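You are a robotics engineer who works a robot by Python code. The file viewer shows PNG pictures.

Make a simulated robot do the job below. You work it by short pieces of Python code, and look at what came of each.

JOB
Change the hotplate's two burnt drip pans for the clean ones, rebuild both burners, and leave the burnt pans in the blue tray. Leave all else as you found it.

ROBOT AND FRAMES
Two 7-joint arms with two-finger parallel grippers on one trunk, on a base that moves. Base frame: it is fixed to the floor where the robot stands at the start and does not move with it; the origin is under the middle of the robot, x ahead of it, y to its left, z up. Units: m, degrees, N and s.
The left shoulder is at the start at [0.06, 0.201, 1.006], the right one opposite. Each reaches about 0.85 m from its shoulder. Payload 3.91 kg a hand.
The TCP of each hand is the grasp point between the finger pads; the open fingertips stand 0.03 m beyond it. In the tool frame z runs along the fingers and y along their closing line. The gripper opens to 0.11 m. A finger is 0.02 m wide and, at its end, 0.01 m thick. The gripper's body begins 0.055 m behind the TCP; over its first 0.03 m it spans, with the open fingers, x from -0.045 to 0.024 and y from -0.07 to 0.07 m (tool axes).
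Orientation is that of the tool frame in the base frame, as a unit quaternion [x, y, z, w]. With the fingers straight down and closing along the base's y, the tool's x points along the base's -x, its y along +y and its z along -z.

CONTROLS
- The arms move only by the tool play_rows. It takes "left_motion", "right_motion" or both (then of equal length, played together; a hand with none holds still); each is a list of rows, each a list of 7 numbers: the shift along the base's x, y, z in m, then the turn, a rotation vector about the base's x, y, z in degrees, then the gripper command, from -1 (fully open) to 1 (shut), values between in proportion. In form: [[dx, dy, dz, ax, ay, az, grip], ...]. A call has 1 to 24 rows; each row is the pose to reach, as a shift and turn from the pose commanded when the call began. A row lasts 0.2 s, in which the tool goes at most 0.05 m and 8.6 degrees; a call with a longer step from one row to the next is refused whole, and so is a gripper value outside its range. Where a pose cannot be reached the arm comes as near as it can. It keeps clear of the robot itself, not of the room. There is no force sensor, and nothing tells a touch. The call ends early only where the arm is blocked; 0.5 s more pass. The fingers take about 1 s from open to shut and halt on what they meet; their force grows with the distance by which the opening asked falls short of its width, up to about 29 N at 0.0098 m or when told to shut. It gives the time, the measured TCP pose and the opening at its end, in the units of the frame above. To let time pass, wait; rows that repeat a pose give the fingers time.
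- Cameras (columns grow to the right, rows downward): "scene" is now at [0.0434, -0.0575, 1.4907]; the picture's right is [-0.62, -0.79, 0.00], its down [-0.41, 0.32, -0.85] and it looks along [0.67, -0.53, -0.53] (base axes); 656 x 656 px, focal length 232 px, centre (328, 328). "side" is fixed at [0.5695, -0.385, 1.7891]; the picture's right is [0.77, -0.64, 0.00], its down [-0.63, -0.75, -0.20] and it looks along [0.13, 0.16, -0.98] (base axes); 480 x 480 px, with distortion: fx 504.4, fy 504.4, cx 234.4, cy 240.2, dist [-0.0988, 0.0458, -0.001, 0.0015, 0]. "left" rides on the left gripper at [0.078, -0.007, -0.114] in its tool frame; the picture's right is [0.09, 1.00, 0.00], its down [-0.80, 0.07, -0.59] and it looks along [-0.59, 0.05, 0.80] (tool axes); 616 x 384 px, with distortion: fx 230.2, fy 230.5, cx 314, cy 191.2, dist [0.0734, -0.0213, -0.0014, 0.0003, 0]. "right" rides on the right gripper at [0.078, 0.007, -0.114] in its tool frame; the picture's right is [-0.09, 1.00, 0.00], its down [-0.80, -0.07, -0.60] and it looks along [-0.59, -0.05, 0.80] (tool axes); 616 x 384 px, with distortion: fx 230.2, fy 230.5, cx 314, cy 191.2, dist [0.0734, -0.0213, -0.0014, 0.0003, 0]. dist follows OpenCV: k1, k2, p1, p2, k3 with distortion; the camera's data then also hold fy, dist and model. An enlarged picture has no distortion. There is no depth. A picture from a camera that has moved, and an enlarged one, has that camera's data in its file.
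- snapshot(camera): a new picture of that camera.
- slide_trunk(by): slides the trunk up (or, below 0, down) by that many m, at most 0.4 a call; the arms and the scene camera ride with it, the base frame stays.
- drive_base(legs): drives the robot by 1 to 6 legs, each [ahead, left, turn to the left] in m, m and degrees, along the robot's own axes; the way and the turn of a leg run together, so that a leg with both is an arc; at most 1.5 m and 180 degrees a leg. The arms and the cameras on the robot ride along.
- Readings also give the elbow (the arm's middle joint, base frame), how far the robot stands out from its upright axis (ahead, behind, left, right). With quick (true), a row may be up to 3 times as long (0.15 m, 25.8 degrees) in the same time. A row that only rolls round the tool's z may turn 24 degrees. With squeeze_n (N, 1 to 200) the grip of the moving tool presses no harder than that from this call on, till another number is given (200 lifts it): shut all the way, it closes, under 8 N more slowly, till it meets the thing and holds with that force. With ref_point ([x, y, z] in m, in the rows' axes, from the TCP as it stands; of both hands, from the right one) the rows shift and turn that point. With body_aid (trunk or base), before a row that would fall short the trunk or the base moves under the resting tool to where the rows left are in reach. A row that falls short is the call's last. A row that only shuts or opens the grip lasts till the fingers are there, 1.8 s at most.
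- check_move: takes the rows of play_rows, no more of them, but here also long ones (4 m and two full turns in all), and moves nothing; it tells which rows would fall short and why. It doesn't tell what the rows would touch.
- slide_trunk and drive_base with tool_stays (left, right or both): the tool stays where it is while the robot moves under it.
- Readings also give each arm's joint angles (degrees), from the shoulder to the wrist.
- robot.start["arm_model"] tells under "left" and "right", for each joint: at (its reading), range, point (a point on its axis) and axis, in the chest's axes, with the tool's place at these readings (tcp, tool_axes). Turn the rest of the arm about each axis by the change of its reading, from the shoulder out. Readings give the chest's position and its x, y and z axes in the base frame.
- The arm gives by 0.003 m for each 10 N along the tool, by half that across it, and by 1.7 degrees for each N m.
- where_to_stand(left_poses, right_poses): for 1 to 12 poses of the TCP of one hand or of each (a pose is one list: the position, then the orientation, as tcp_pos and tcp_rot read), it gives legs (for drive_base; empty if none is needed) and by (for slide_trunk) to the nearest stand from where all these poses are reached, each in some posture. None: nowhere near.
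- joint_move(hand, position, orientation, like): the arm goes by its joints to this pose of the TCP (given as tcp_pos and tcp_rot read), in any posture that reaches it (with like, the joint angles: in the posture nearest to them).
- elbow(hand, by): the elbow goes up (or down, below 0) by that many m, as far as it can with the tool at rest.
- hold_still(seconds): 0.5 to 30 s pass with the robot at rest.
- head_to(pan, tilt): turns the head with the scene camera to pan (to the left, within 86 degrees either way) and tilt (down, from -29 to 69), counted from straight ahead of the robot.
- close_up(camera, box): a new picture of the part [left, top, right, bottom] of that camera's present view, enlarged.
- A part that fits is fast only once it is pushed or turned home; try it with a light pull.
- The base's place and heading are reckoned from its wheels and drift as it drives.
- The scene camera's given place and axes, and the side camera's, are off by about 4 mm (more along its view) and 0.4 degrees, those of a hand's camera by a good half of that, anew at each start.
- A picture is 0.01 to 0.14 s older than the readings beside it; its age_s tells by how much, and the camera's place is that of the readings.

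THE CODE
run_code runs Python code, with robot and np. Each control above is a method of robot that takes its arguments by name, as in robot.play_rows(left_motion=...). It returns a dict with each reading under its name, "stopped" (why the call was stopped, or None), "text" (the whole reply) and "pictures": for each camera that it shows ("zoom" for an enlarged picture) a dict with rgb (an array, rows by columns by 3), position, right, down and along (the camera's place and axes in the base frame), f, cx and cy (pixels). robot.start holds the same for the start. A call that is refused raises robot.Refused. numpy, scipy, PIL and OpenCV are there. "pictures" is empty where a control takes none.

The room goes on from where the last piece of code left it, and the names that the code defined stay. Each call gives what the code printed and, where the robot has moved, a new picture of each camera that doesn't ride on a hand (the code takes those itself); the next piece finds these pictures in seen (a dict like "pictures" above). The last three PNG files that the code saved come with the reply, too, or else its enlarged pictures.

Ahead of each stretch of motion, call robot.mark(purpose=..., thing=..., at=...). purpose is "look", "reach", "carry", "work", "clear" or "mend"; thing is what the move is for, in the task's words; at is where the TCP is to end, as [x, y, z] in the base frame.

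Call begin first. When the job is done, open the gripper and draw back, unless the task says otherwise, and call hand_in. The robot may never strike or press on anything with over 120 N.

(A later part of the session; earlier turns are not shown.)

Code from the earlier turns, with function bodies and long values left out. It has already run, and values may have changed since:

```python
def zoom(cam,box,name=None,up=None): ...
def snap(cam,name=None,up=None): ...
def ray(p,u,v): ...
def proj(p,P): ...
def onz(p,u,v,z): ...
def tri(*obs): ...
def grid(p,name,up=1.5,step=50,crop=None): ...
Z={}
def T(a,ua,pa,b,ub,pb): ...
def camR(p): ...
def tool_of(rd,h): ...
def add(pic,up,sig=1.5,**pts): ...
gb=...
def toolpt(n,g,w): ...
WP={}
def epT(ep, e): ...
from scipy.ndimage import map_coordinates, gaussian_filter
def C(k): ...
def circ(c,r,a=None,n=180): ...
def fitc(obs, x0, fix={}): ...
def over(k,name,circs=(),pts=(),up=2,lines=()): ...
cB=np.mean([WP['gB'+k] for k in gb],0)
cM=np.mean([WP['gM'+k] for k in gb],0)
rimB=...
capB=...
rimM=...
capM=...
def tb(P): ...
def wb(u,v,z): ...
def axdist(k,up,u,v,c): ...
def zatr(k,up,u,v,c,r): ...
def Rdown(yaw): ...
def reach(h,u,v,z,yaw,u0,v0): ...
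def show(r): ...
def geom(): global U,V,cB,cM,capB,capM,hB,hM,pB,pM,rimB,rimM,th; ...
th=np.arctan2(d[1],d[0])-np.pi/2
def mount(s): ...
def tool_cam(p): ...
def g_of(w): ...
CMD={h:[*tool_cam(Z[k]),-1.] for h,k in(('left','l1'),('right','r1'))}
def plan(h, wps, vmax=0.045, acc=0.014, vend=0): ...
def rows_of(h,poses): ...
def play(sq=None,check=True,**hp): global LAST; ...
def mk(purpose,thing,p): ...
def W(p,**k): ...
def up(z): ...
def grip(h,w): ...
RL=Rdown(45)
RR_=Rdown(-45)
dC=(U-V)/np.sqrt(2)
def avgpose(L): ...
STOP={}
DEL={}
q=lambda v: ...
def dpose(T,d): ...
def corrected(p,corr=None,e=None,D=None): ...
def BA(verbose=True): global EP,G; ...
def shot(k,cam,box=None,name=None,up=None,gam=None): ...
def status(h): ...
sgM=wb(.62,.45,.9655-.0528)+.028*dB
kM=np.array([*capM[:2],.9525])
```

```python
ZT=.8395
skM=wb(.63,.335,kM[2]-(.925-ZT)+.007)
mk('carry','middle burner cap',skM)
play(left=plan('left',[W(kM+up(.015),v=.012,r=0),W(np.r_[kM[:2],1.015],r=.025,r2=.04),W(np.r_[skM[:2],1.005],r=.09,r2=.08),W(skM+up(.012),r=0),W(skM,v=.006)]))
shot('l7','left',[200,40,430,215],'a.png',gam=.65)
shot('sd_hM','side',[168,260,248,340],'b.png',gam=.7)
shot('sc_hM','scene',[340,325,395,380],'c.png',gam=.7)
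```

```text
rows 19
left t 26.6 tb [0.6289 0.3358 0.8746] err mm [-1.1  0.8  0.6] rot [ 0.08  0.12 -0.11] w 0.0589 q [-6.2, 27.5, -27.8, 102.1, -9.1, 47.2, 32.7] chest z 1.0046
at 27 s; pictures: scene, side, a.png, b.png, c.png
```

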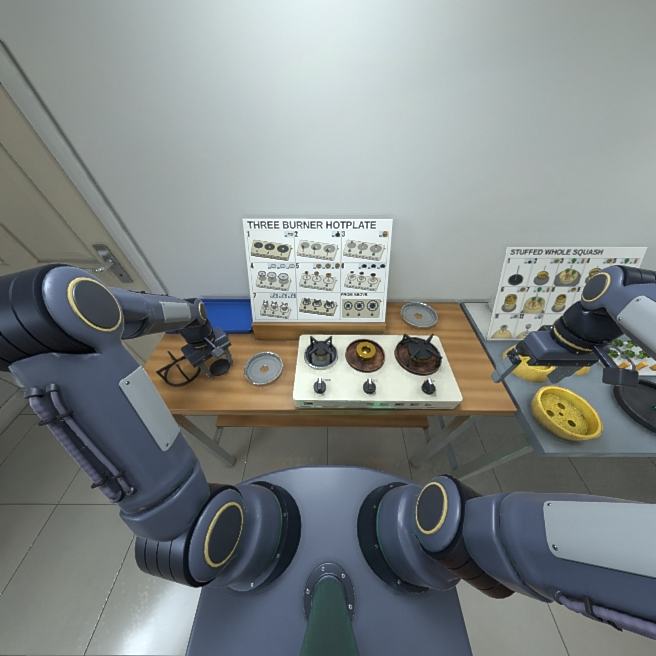

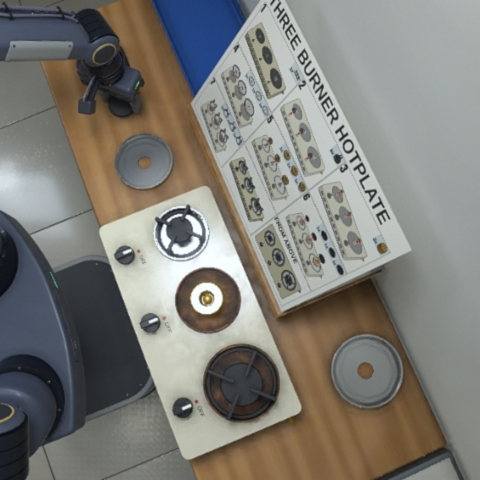

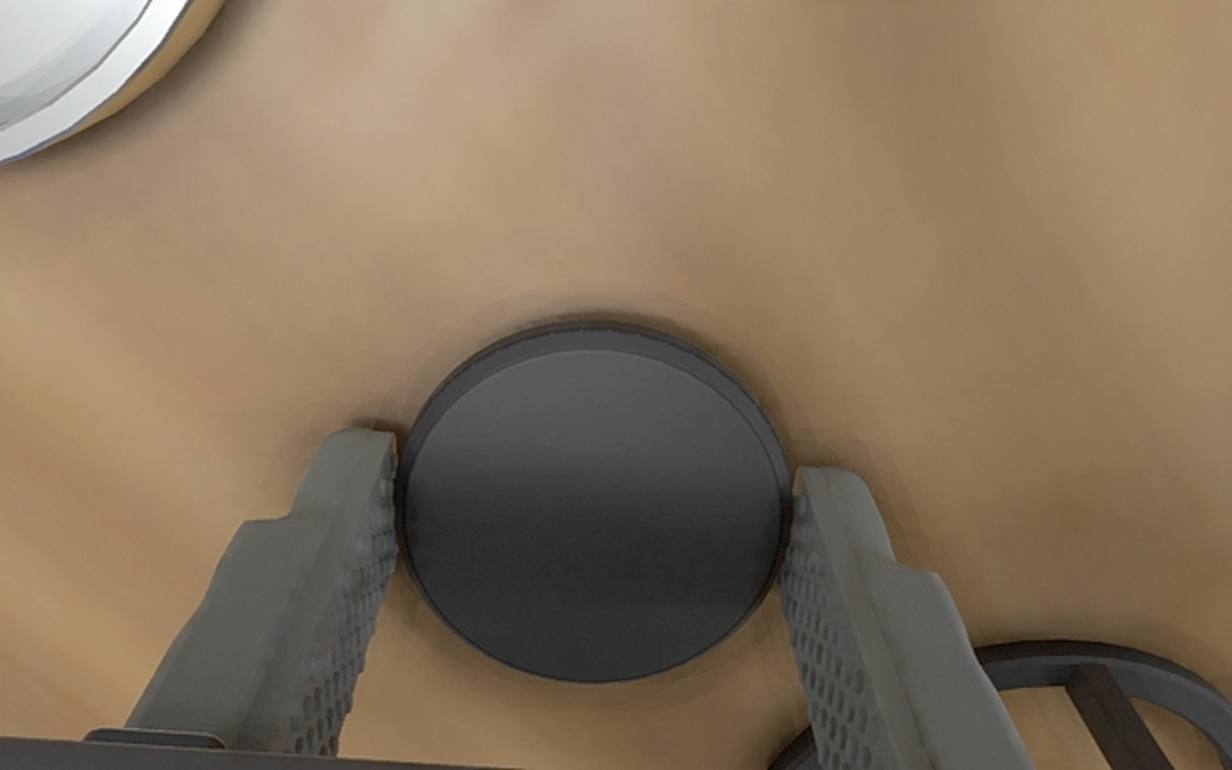

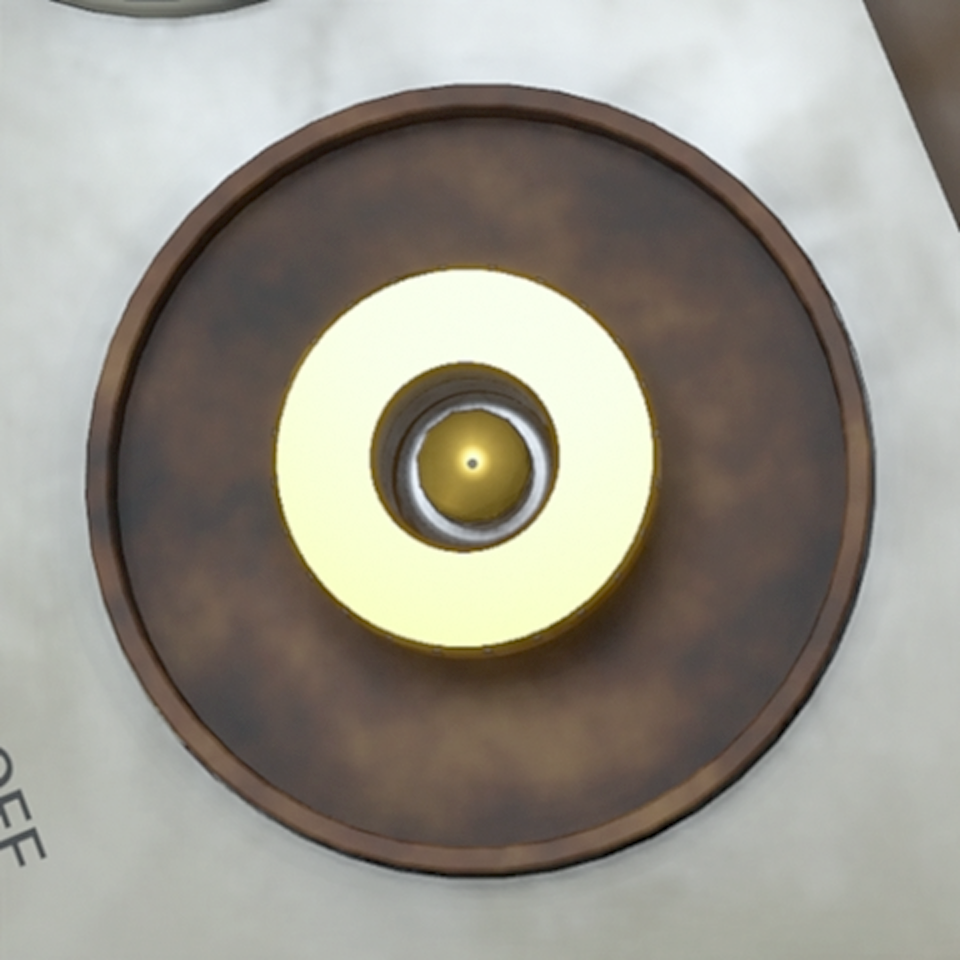

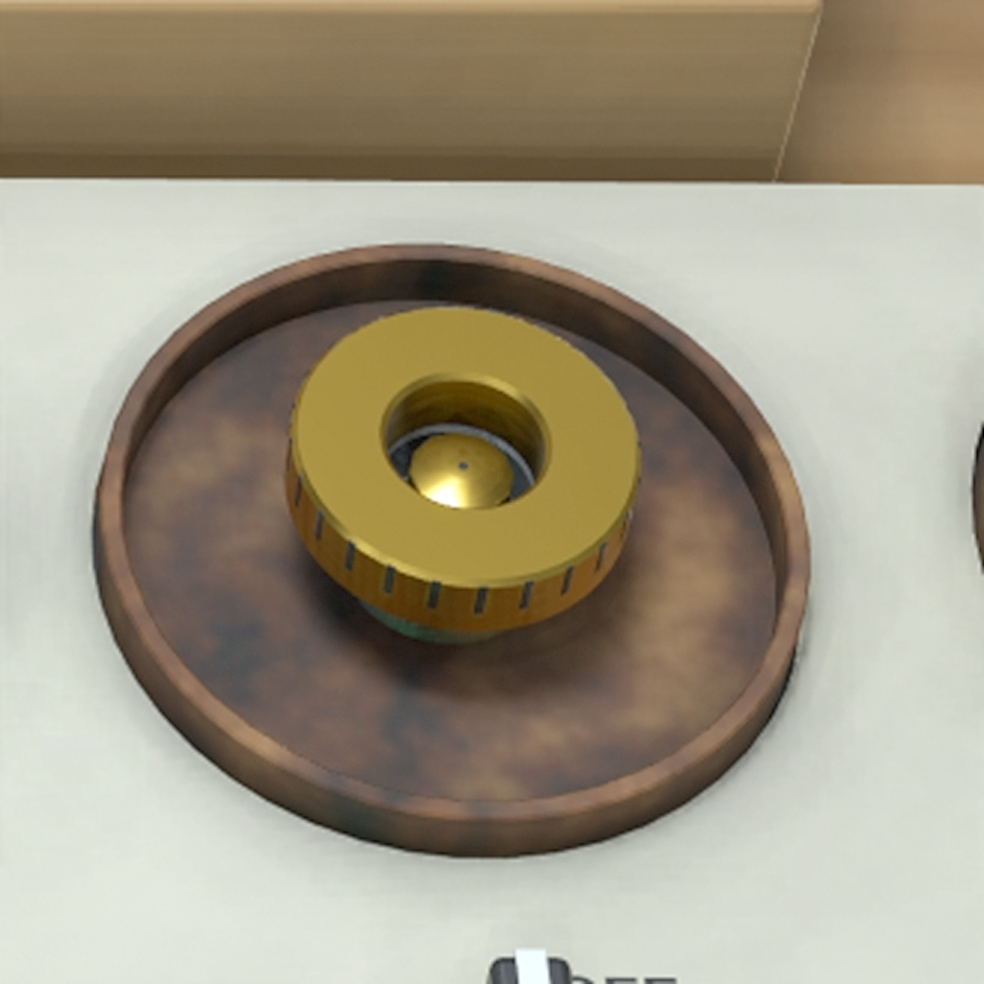

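```python
print('jet',tri((C('sd_hM'),472/2,463.5/2),(C('sc_hM'),463/1.5,466/1.5)))
hdM,e=fitc([('sd_hM',2,[(272,458),(660,458),(466,264),(466,652)]),('sc_hM',1.5,[(291,432),(640,465),(455,306),(480,588)])],[*cM[:2],.925,.028]); print('head',hdM,e)
bore,e=fitc([('sd_hM',2,[(374,456),(557,456),(466,364),(466,549)])],[*cM[:2],.925,.013],{2:hdM[2]}); print('bore',bore,e)
skM=skM-up(.0035)
play(left=plan('left',[W(skM,v=.003)]),check=False)
shot('l8','left',[200,40,430,215],'a.png',gam=.65)
shot('t','side',[85,65,165,145],'b.png',gam=.7)
```

```text
jet (array([ 0.5796, -0.2949,  0.9184]), [0.0002, 0.0002])
head [ 0.5795 -0.2943  0.925   0.0279] [-0.01 -0.01  0.18 -0.34 -0.37  0.13  0.05  0.18]
bore [ 0.5796 -0.294   0.925   0.0132] [-0.05 -0.05  0.05  0.05]
rows 2
left t 27.2 tb [0.6296 0.3354 0.8736] err mm [-0.4  0.4  3.1] rot [ 0.12 -0.03 -0.18] w 0.0589 q [-6.1, 27.8, -27.7, 102.1, -9.0, 46.8, 32.6] chest z 1.0048
at 27 s; pictures: scene, side, a.png, b.png
```

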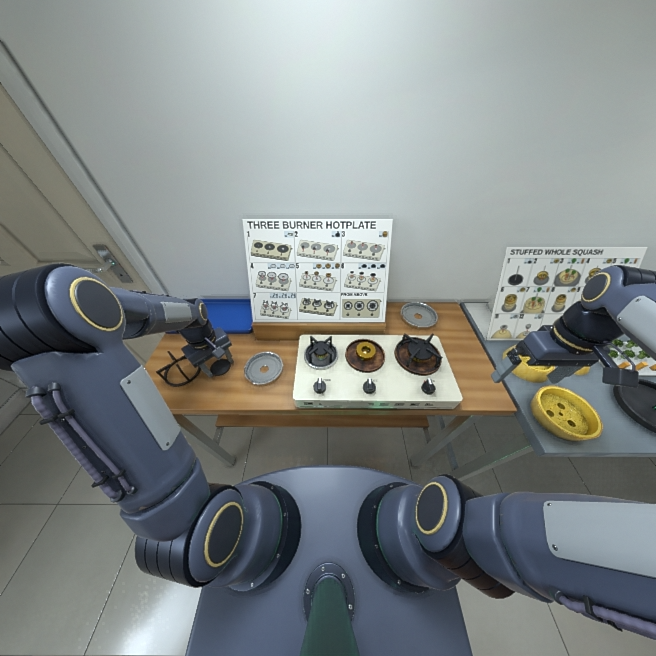

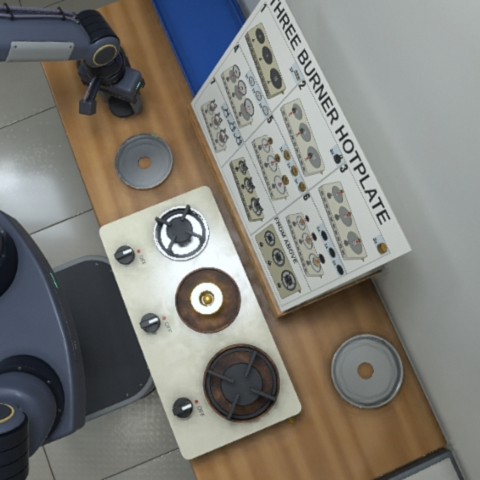

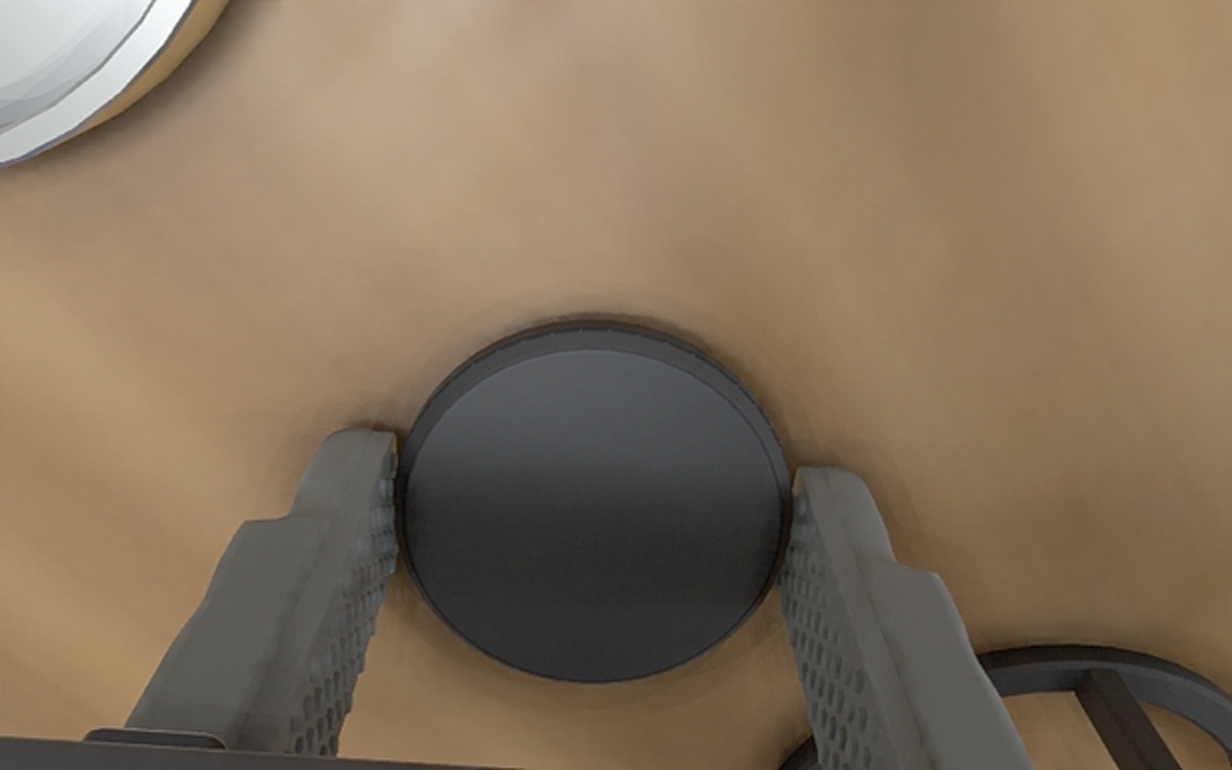

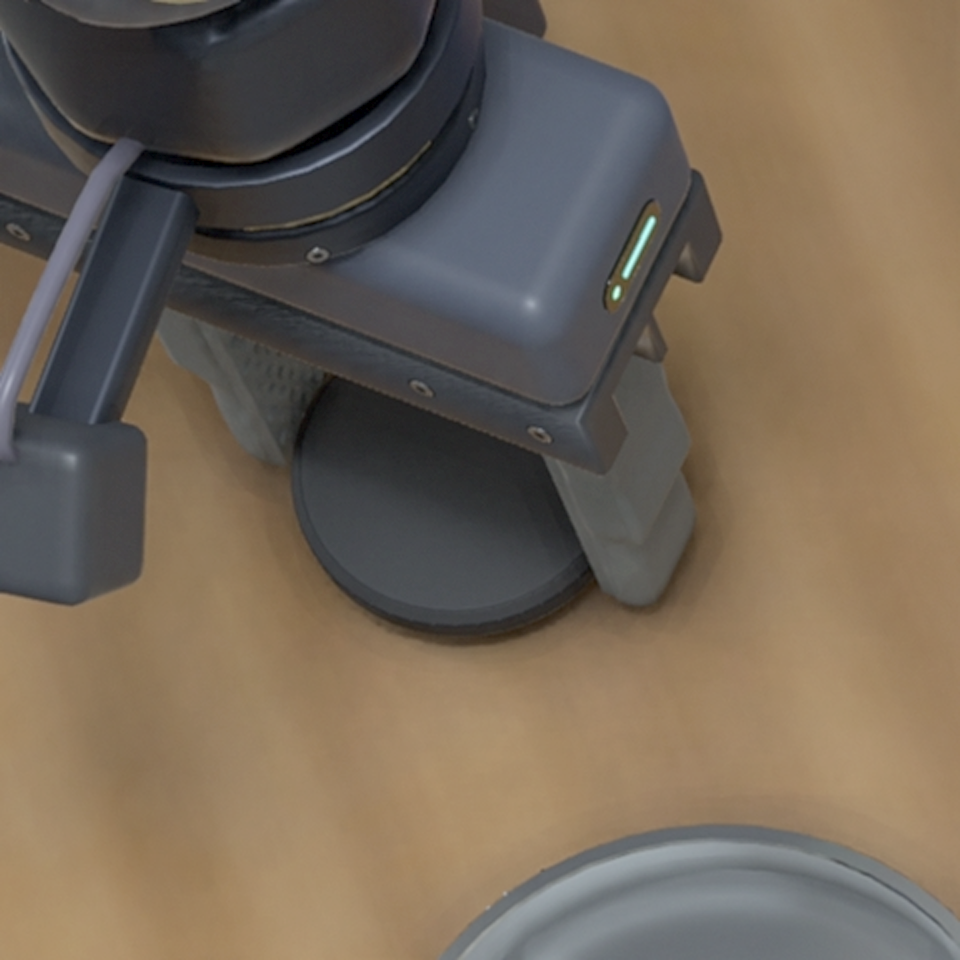

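```python
skM=np.r_[skM[:2],.8728]
mk('clear','middle burner cap',np.r_[skM[:2],1.0])
play(left=[(skM,RL,1.),(skM,RL,g_of(.08))],check=False)
shot('l9','left',[200,40,430,215],'b.png',gam=.65)
play(left=plan('left',[W(skM+up(.012),v=.012,r=0),W(np.r_[skM[:2],1.0])]))
CMD['right'][:2]=dpose(STOP[('right',1)],DEL[('right',1)])
gB=np.array([*cB[:2],.9655])+.030*dC
mk('reach','large burner grate',gB)
play(right=plan('right',[W(gB+up(.07),R=RR_,g=g_of(.032),r=.08,r2=.035),W(gB+up(.03))]),sq=200)
shot('r2','right',[160,0,470,215],'a.png',gam=.65)
over('r2','c.png',[rimB,capB],pts=[WP['gB'+k] for k in gb]+[WP['dotM'],WP['dotB']])
```

```text
rows 2
left t 28.2 tb [0.6296 0.3357 0.8718] err mm [-0.4  0.7 -1. ] rot [ 0.11  0.1  -0.19] w 0.0802 q [-5.9, 27.8, -27.7, 102.0, -9.0, 46.9, 32.4] chest z 1.0046
rows 7
left t 30.0 tb [0.6296 0.3358 1.0003] err mm [-0.4  0.8  0.3] rot [ 0.08  0.1  -0.19] w 0.0802 q [-13.6, 16.2, -28.2, 92.3, -12.9, 69.2, 35.8] chest z 1.0046
rows 10
right t 33.2 tb [ 0.6608 -0.2826  0.9947] err mm [-1.8 -0.2 -0.8] rot [-0.21  0.18  0.08] w 0.0324 q [8.3, 20.6, 9.8, 89.6, -25.0, 72.2, 54.0] chest z 1.0047
at 33 s; pictures: scene, side, b.png, a.png, c.png
```

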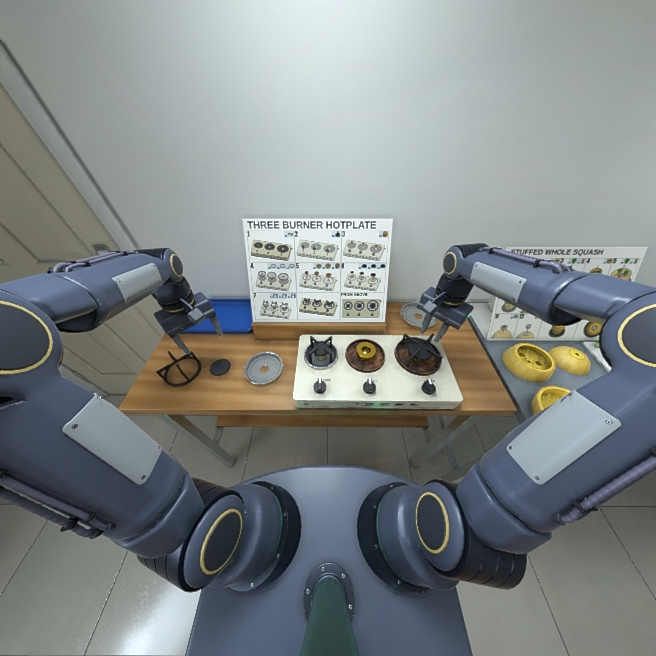

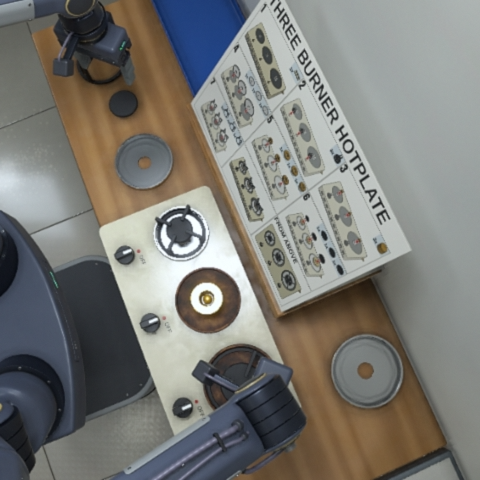

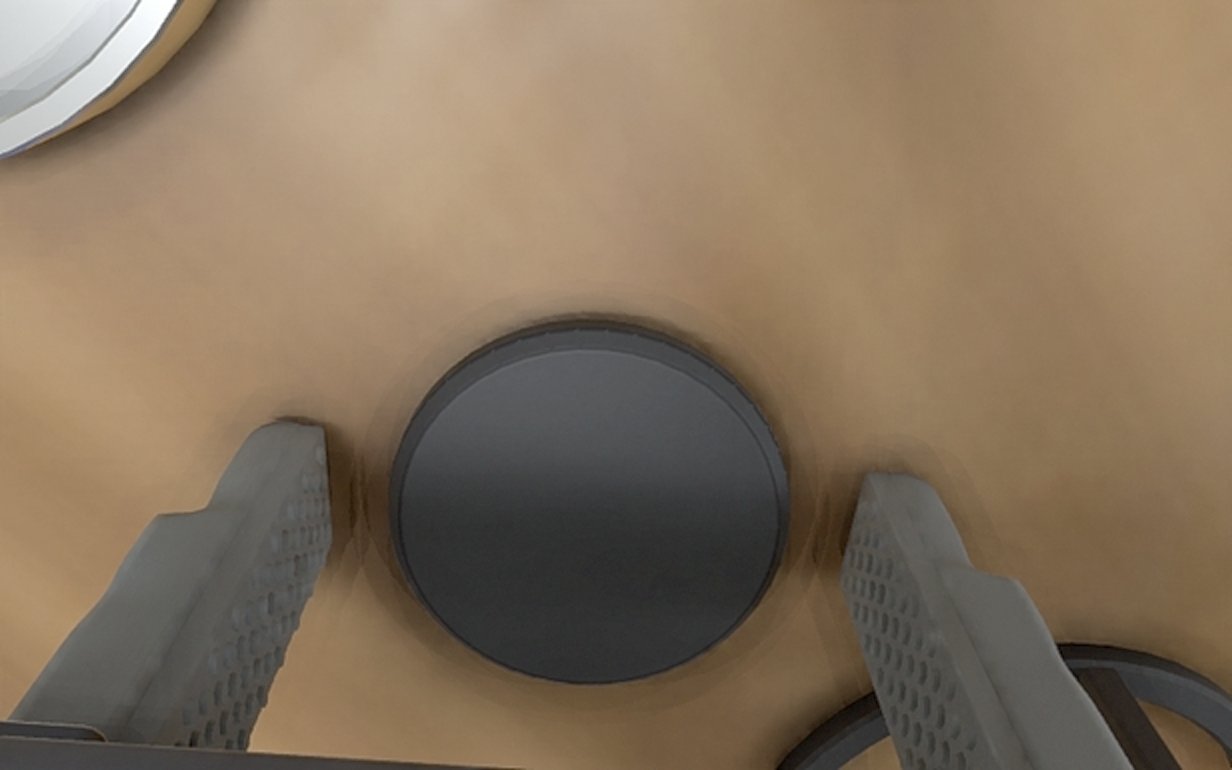

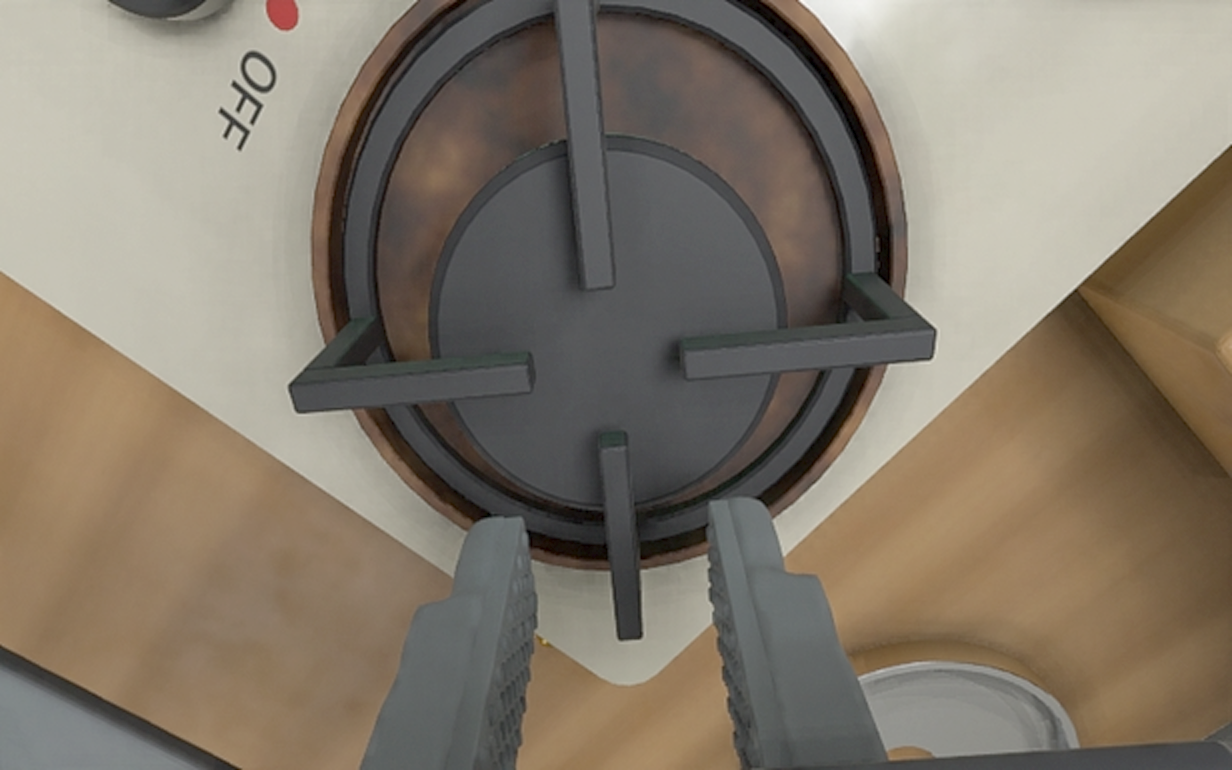

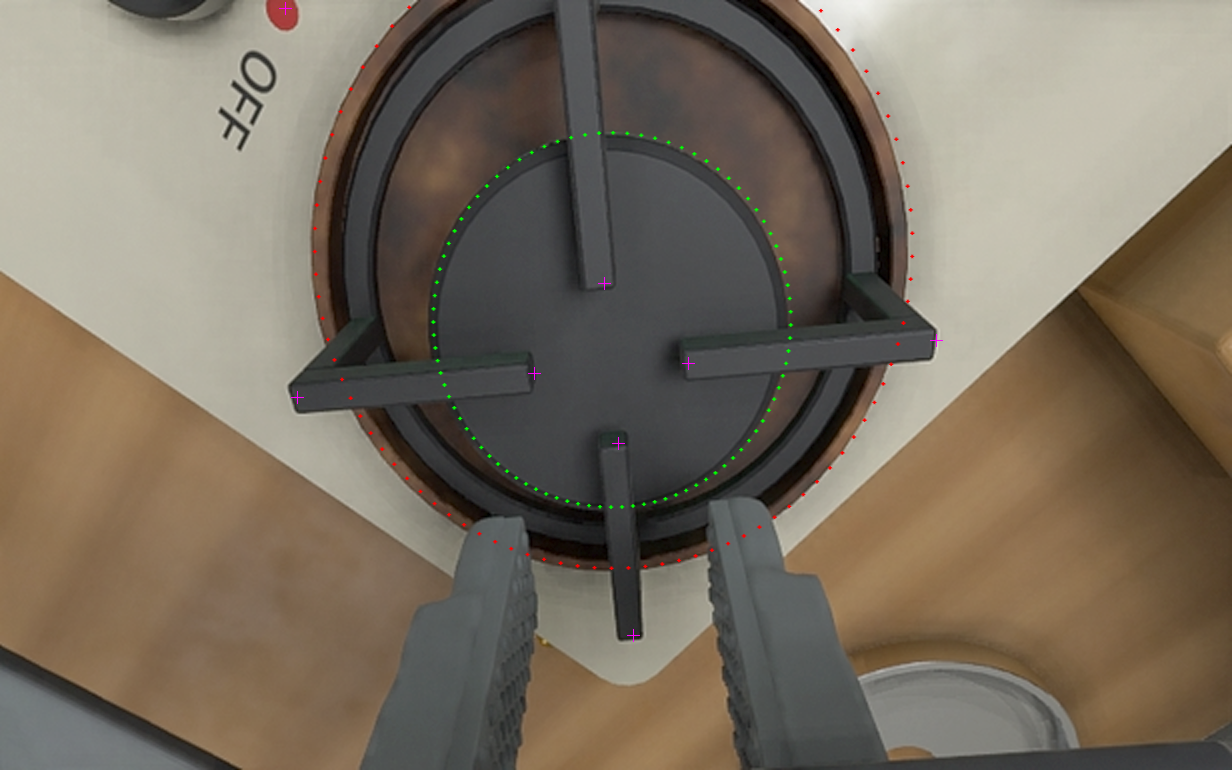

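```python
def off(k,h=None):
    # commanded position minus the tool position assumed for picture k
    p=Z[k]; return CMD[p['cam']][0]-dpose(p['cmd'],DEL.get((p['cam'],p['stop']),np.zeros(6)))[0]
pts={'Ai':(598,288),'Ci':(613,446),'Co':(630,639),'Do':(293,399),'Di':(529,377),'Bi':(686,365),'Bo':(933,344)}
P={k:onz(C('r2'),u/2,v/2,cB[2]) for k,(u,v) in pts.items()}
c=(P['Ai']+P['Ci']+P['Di']+P['Bi']+P['Do']+P['Bo'])/6; print(tb(c),tb(cB),np.linalg.norm(P['Do']-P['Bo']),off('r2'))
d=P['Co']-P['Ai']; print(np.degrees(np.arctan2(d[1],d[0])-th))
add('r2',2,3,**{'gB'+k:v for k,v in pts.items()}); add('r2',2,3,dotB=(283,12))
c=c+off('r2'); gB=np.array([*c[:2],.9655])+.030*dC
mk('reach','large burner grate',gB)
play(right=plan('right',[W(gB,v=.015)])+[(gB,RR_,1.)])
shot('gB_held0','right',[160,0,470,215],'a.png',gam=.65)
```

```text
[ 0.641  -0.2622  0.9464] [ 0.6414 -0.2613  0.9464] 0.11925410529667729 [ 0.0011 -0.0003  0.0005]
-45.06410131965235
rows 4
right t 35.1 tb [ 0.6632 -0.2831  0.9668] err mm [-0.2  0.2  1.3] rot [-0.21  0.28  0.06] w 0.0058 q [9.0, 22.8, 8.9, 91.8, -25.7, 67.7, 54.4] chest z 1.0047
at 35 s; pictures: scene, side, a.png
```

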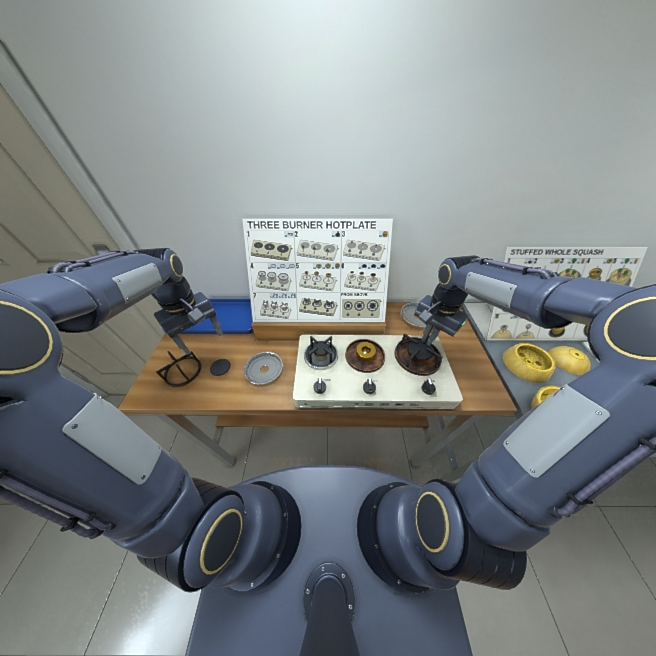

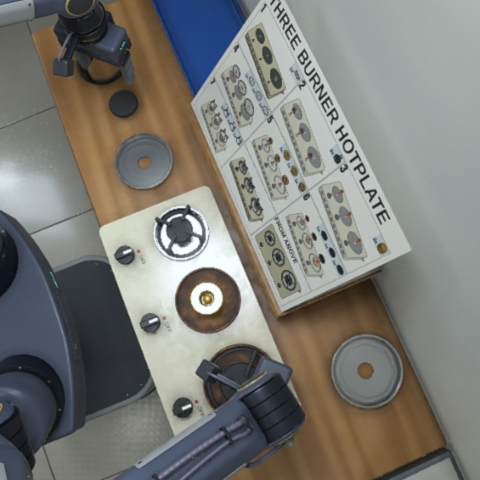

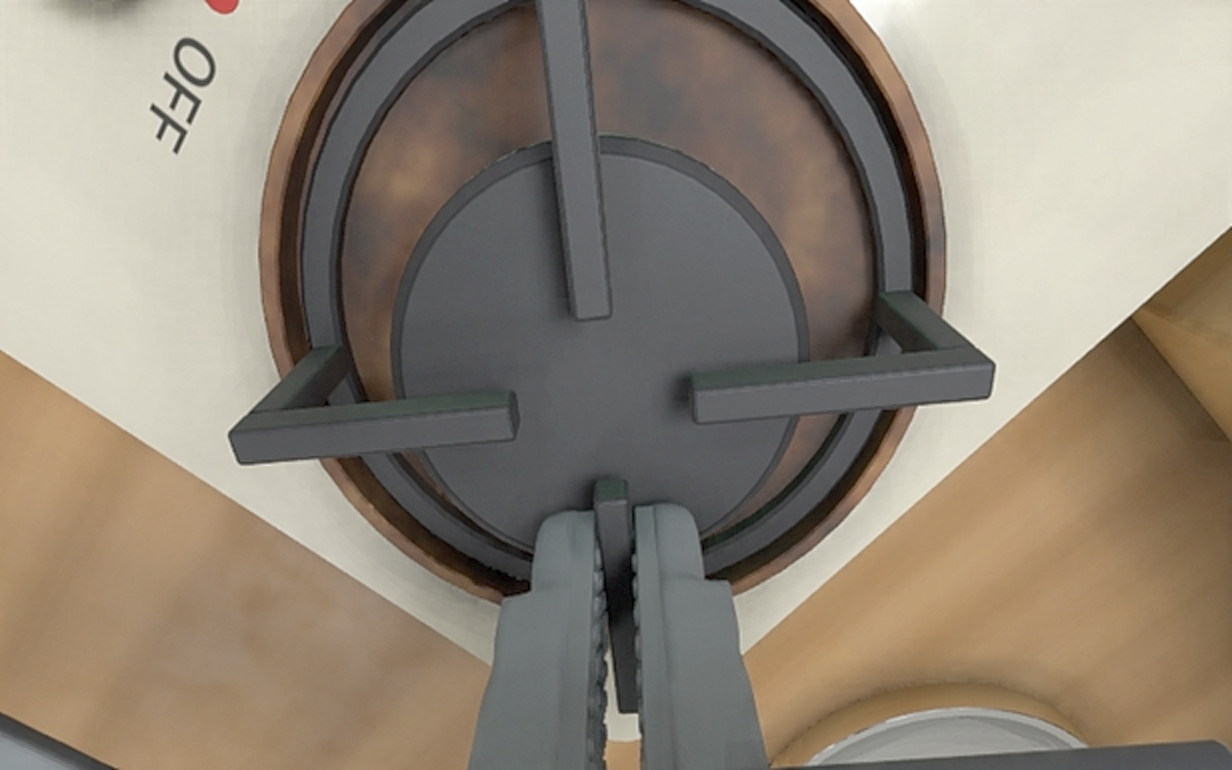

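```python
sgB=wb(.575,-.43,.9655-.0540)+.030*dC
mk('carry','large burner grate',sgB)
play(right=plan('right',[W(gB+up(.02),v=.015,r=0),W(gB+up(.068),r=.022,r2=.035),W(np.r_[sgB[:2],gB[2]+.062],r=.03,r2=.04),W(sgB+up(.012),r=0),W(sgB,v=.006)]))
shot('r3','right',[160,0,470,215],'a.png',gam=.65)
```

```text
rows 13
right t 38.1 tb [ 0.5952 -0.4531  0.9144] err mm [-1.  -1.9  2.9] rot [-0.35  0.11  0.09] w 0.0058 q [30.3, 19.2, 1.3, 95.0, -21.7, 57.5, 26.2] chest z 1.0048
at 38 s; pictures: scene, side, a.png
```

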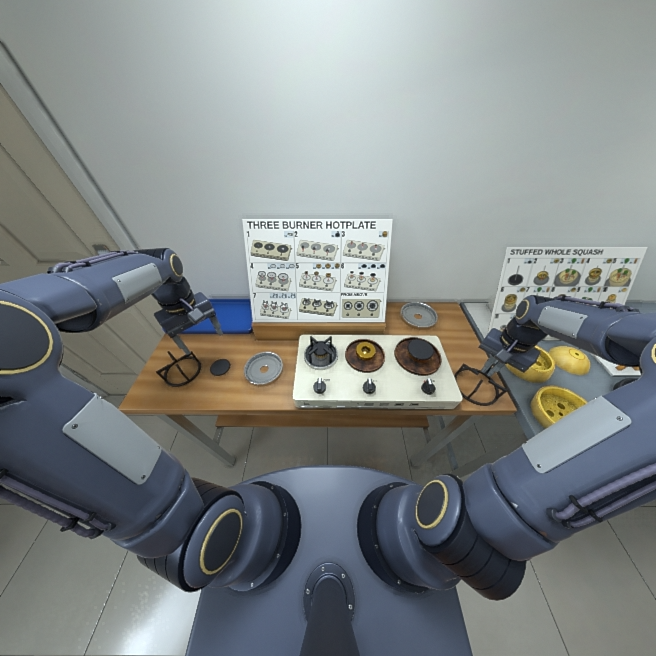

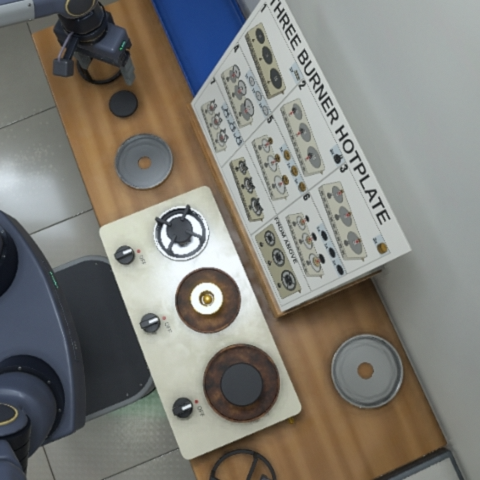

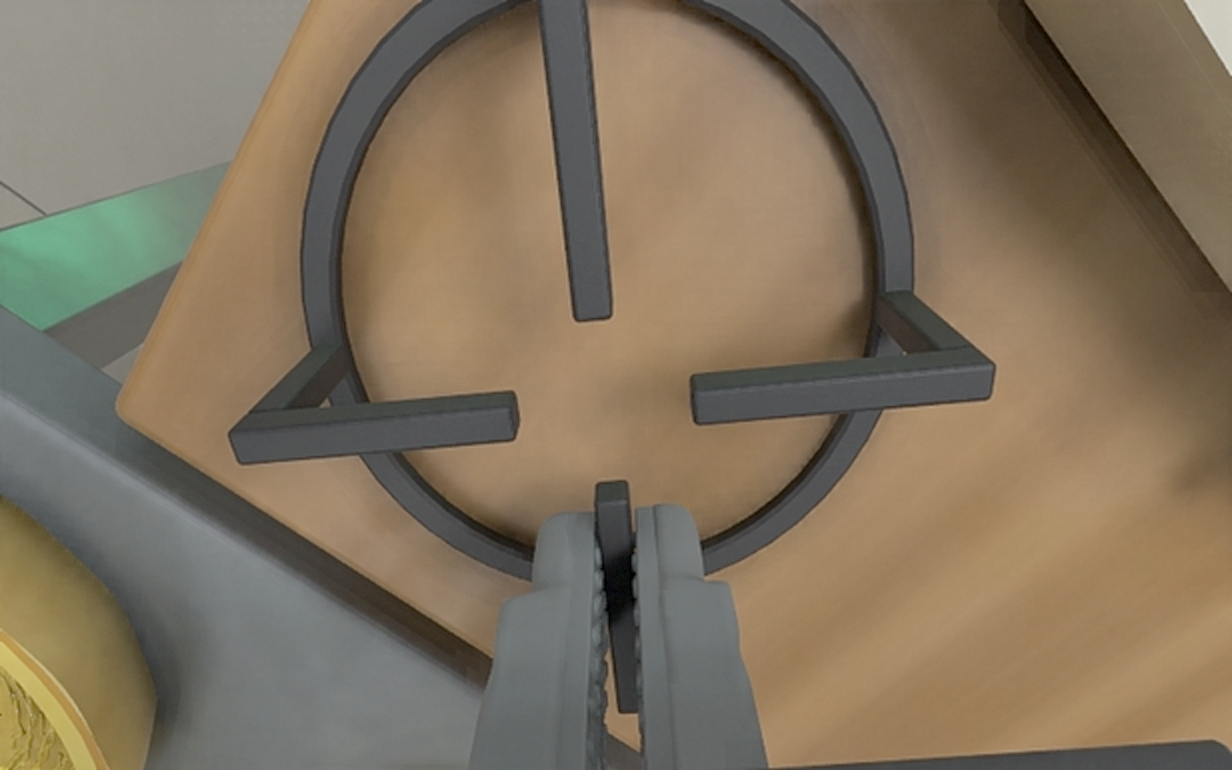

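```python
sgB=sgB+up(.001)
mk('clear','large burner grate',sgB+up(.03))
play(right=[(sgB,RR_,g_of(.032))],check=False)
shot('r4','right',[160,0,470,215],'b.png',gam=.65)
kB=np.array([*capB[:2],.953])
mk('reach','large burner cap',kB)
play(right=plan('right',[W(sgB+up(.02),r=0),W(np.r_[sgB[:2],1.0],r=.05,r2=.06),W(np.r_[kB[:2],1.0],r=.05,r2=.025,g=g_of(.092)),W(kB+up(.02))]))
shot('r5','right',[190,30,440,215],'a.png',gam=.65)
over('r5','c.png',[rimB,capB])
```

```text
rows 1
right t 38.9 tb [ 0.5963 -0.4514  0.9144] err mm [ 0.1 -0.2  1.9] rot [-0.29  0.2   0.13] w 0.0318 q [30.0, 19.2, 1.3, 95.1, -21.8, 57.6, 26.5] chest z 1.0048
rows 10
right t 41.3 tb [ 0.6398 -0.2618  0.9725] err mm [-1.6 -0.6 -0.5] rot [ 0.07  0.3  -0.11] w 0.0922 q [6.7, 19.3, 9.3, 97.1, -25.1, 67.0, 57.8] chest z 1.0048
at 41 s; pictures: scene, side, b.png, a.png, c.png
```

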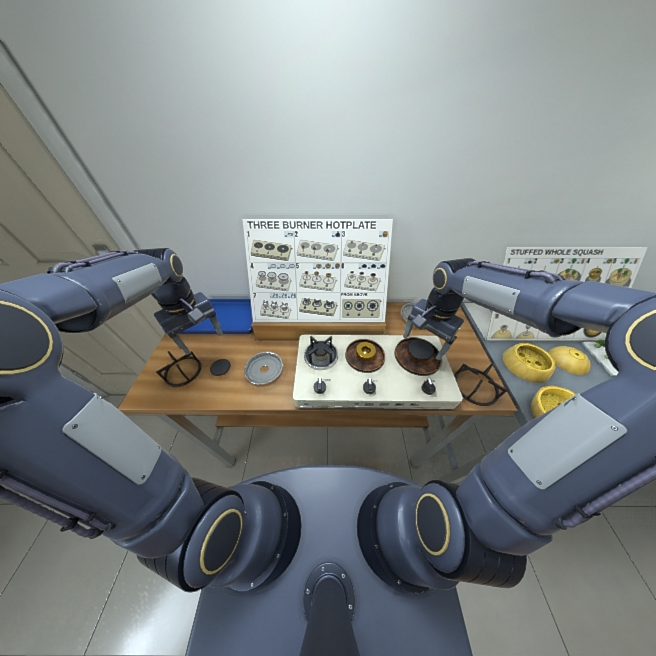

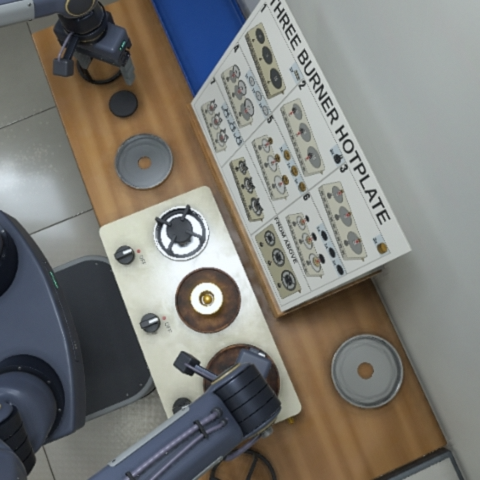

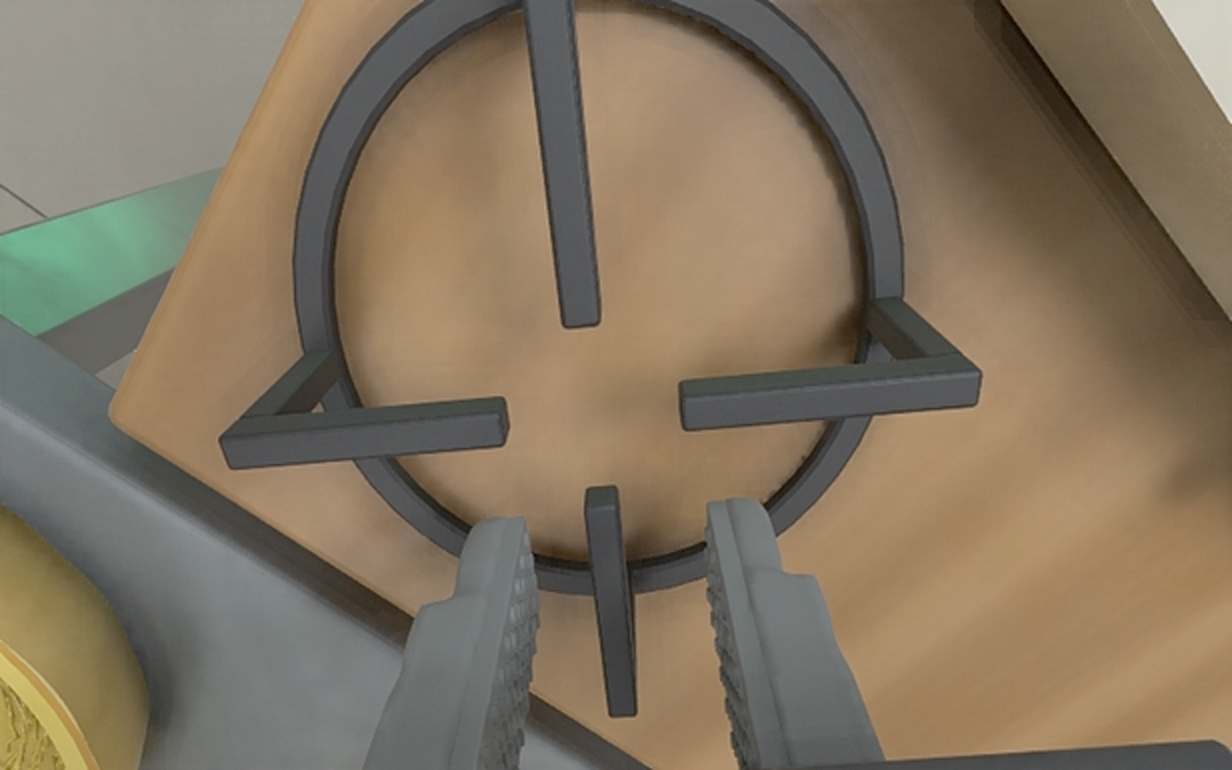

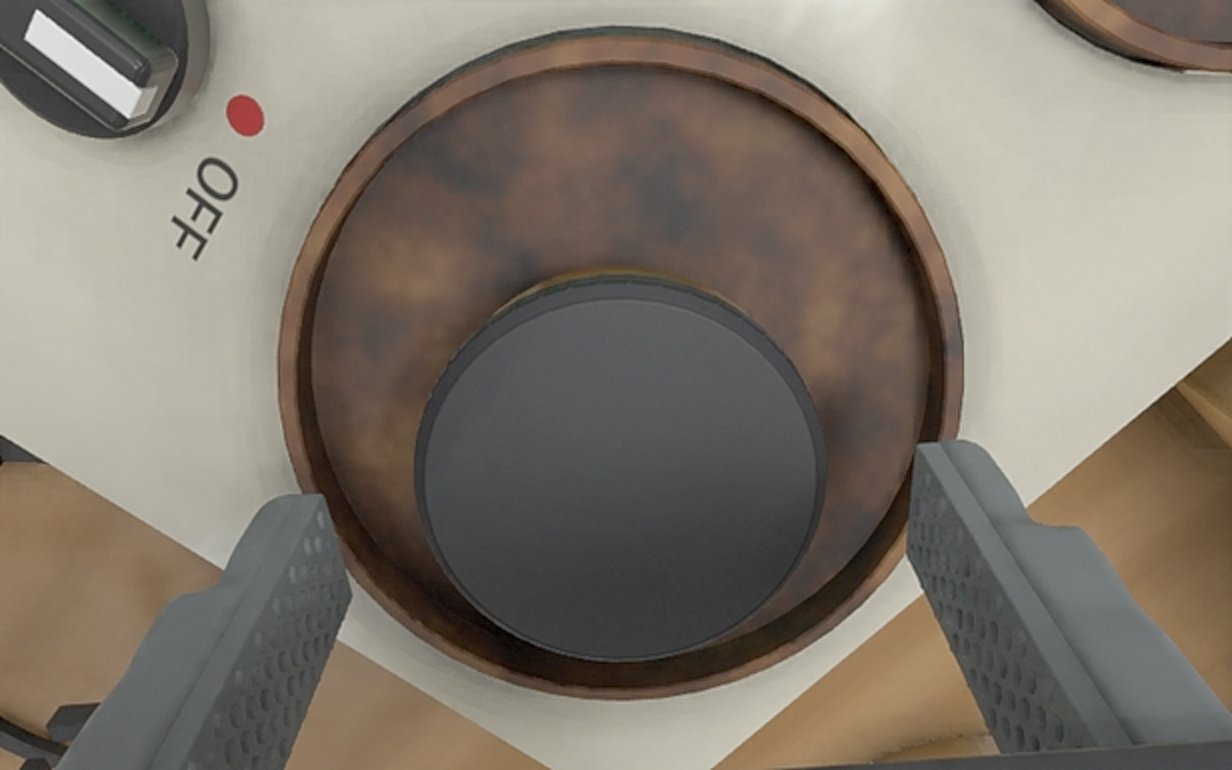

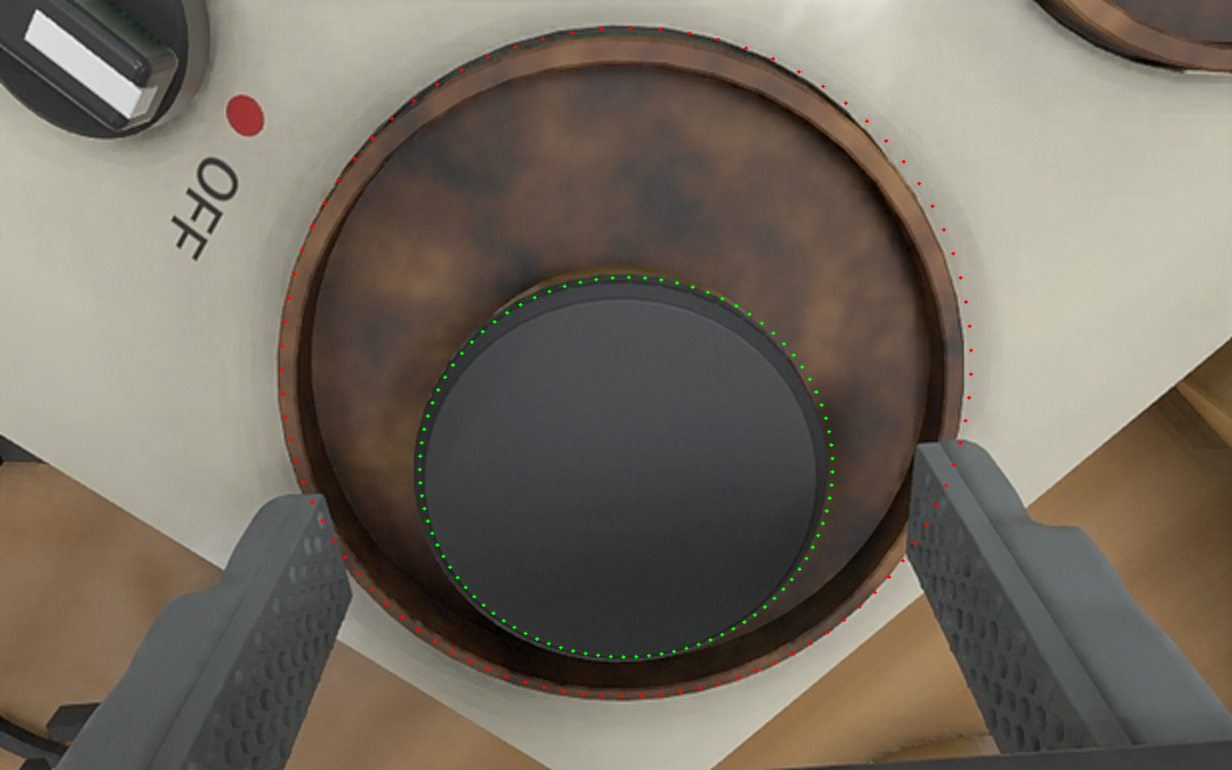

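```python
def edgefit(k,x0,fix,arcs=((0,360),),pol=0,win=.0015,n=120,dbg=None):
    # refine a horizontal circle on picture k from its edge; pol=+1: brighter outside, -1: darker outside, 0: either
    p=C(k); im=gaussian_filter(p['rgb'].astype(float),(.7,.7,0)); x=np.array(x0,float)
    for i,v in fix.items(): x[i]=v
    for it in range(3):
        A=np.concatenate([np.arange(a,b,360/n) for a,b in arcs]); pts=[]; w=win if it==0 else win*.6
        rr=np.linspace(-w,w,41)
        for a in A:
            dirn=np.array([np.cos(np.radians(a)+th),np.sin(np.radians(a)+th),0]); q=proj(p,x[:3]+(x[3]+rr)[:,None]*dirn)
            if q.min()<2 or q[:,0].max()>im.shape[1]-2 or q[:,1].max()>im.shape[0]-2: continue
            s=np.stack([map_coordinates(im[...,c],[q[:,1]-.5,q[:,0]-.5],order=1) for c in range(3)],1); gr=np.gradient(gaussian_filter(s,(1,0)),axis=0)
            m=np.linalg.norm(gr,axis=1) if pol==0 else pol*gr.sum(1); i=int(np.argmax(m))
            if 1<i<39 and m[i]>.4: pts.append(q[i])
        x,e=fitc([(k,1,pts)],x,fix)
    print(k,'fit',x,'tb',tb(x),'n',len(e),'med',np.median(np.abs(e)).round(2)); return x
c,e=fitc([('r5',2,[(415,470),(827,470),(620,281),(622,661)])],capB,{3:.0356}); print(c,e)
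c2=edgefit('r5',c,{3:.0356},arcs=((-130,60),(200,230)),pol=1)
print(off('r5'),tb(c2)-tb(capB))
add('r5',2,dotB=(245,115.5),kBn=(31,24),kBf=(134,105))
```

```text
[ 0.5322 -0.4428  0.9303  0.0356] [-0.09 -0.09  0.11  0.08]
r5 fit [ 0.5321 -0.4423  0.9302  0.0356] tb [ 0.6406 -0.2615  0.9302] n 70 med 0.09
[0.0011 0.0001 0.0003] [-0.0008 -0.0003  0.001 ]
at 41 s; pictures: none, as the robot has not moved
```

```python
kB=np.r_[((c+c2)/2)[:2]+off('r5')[:2],.9535]
mk('reach','large burner cap',kB)
play(right=plan('right',[W(kB,v=.012)])+[(kB,RR_,1.)],sq=15)
shot('kB_held0','right',[190,30,440,215],'a.png',gam=.65)
shot('t','scene',[392,320,452,380],'b.png',gam=.65)
```

```text
rows 4
right t 43.8 tb [ 0.6398 -0.2616  0.954 ] err mm [-1.9 -0.3  0.5] rot [ 0.19 -0.04  0.27] w 0.071 q [7.2, 20.5, 8.7, 98.8, -25.8, 63.7, 57.9] chest z 1.0048
at 44 s; pictures: scene, side, a.png, b.png
```

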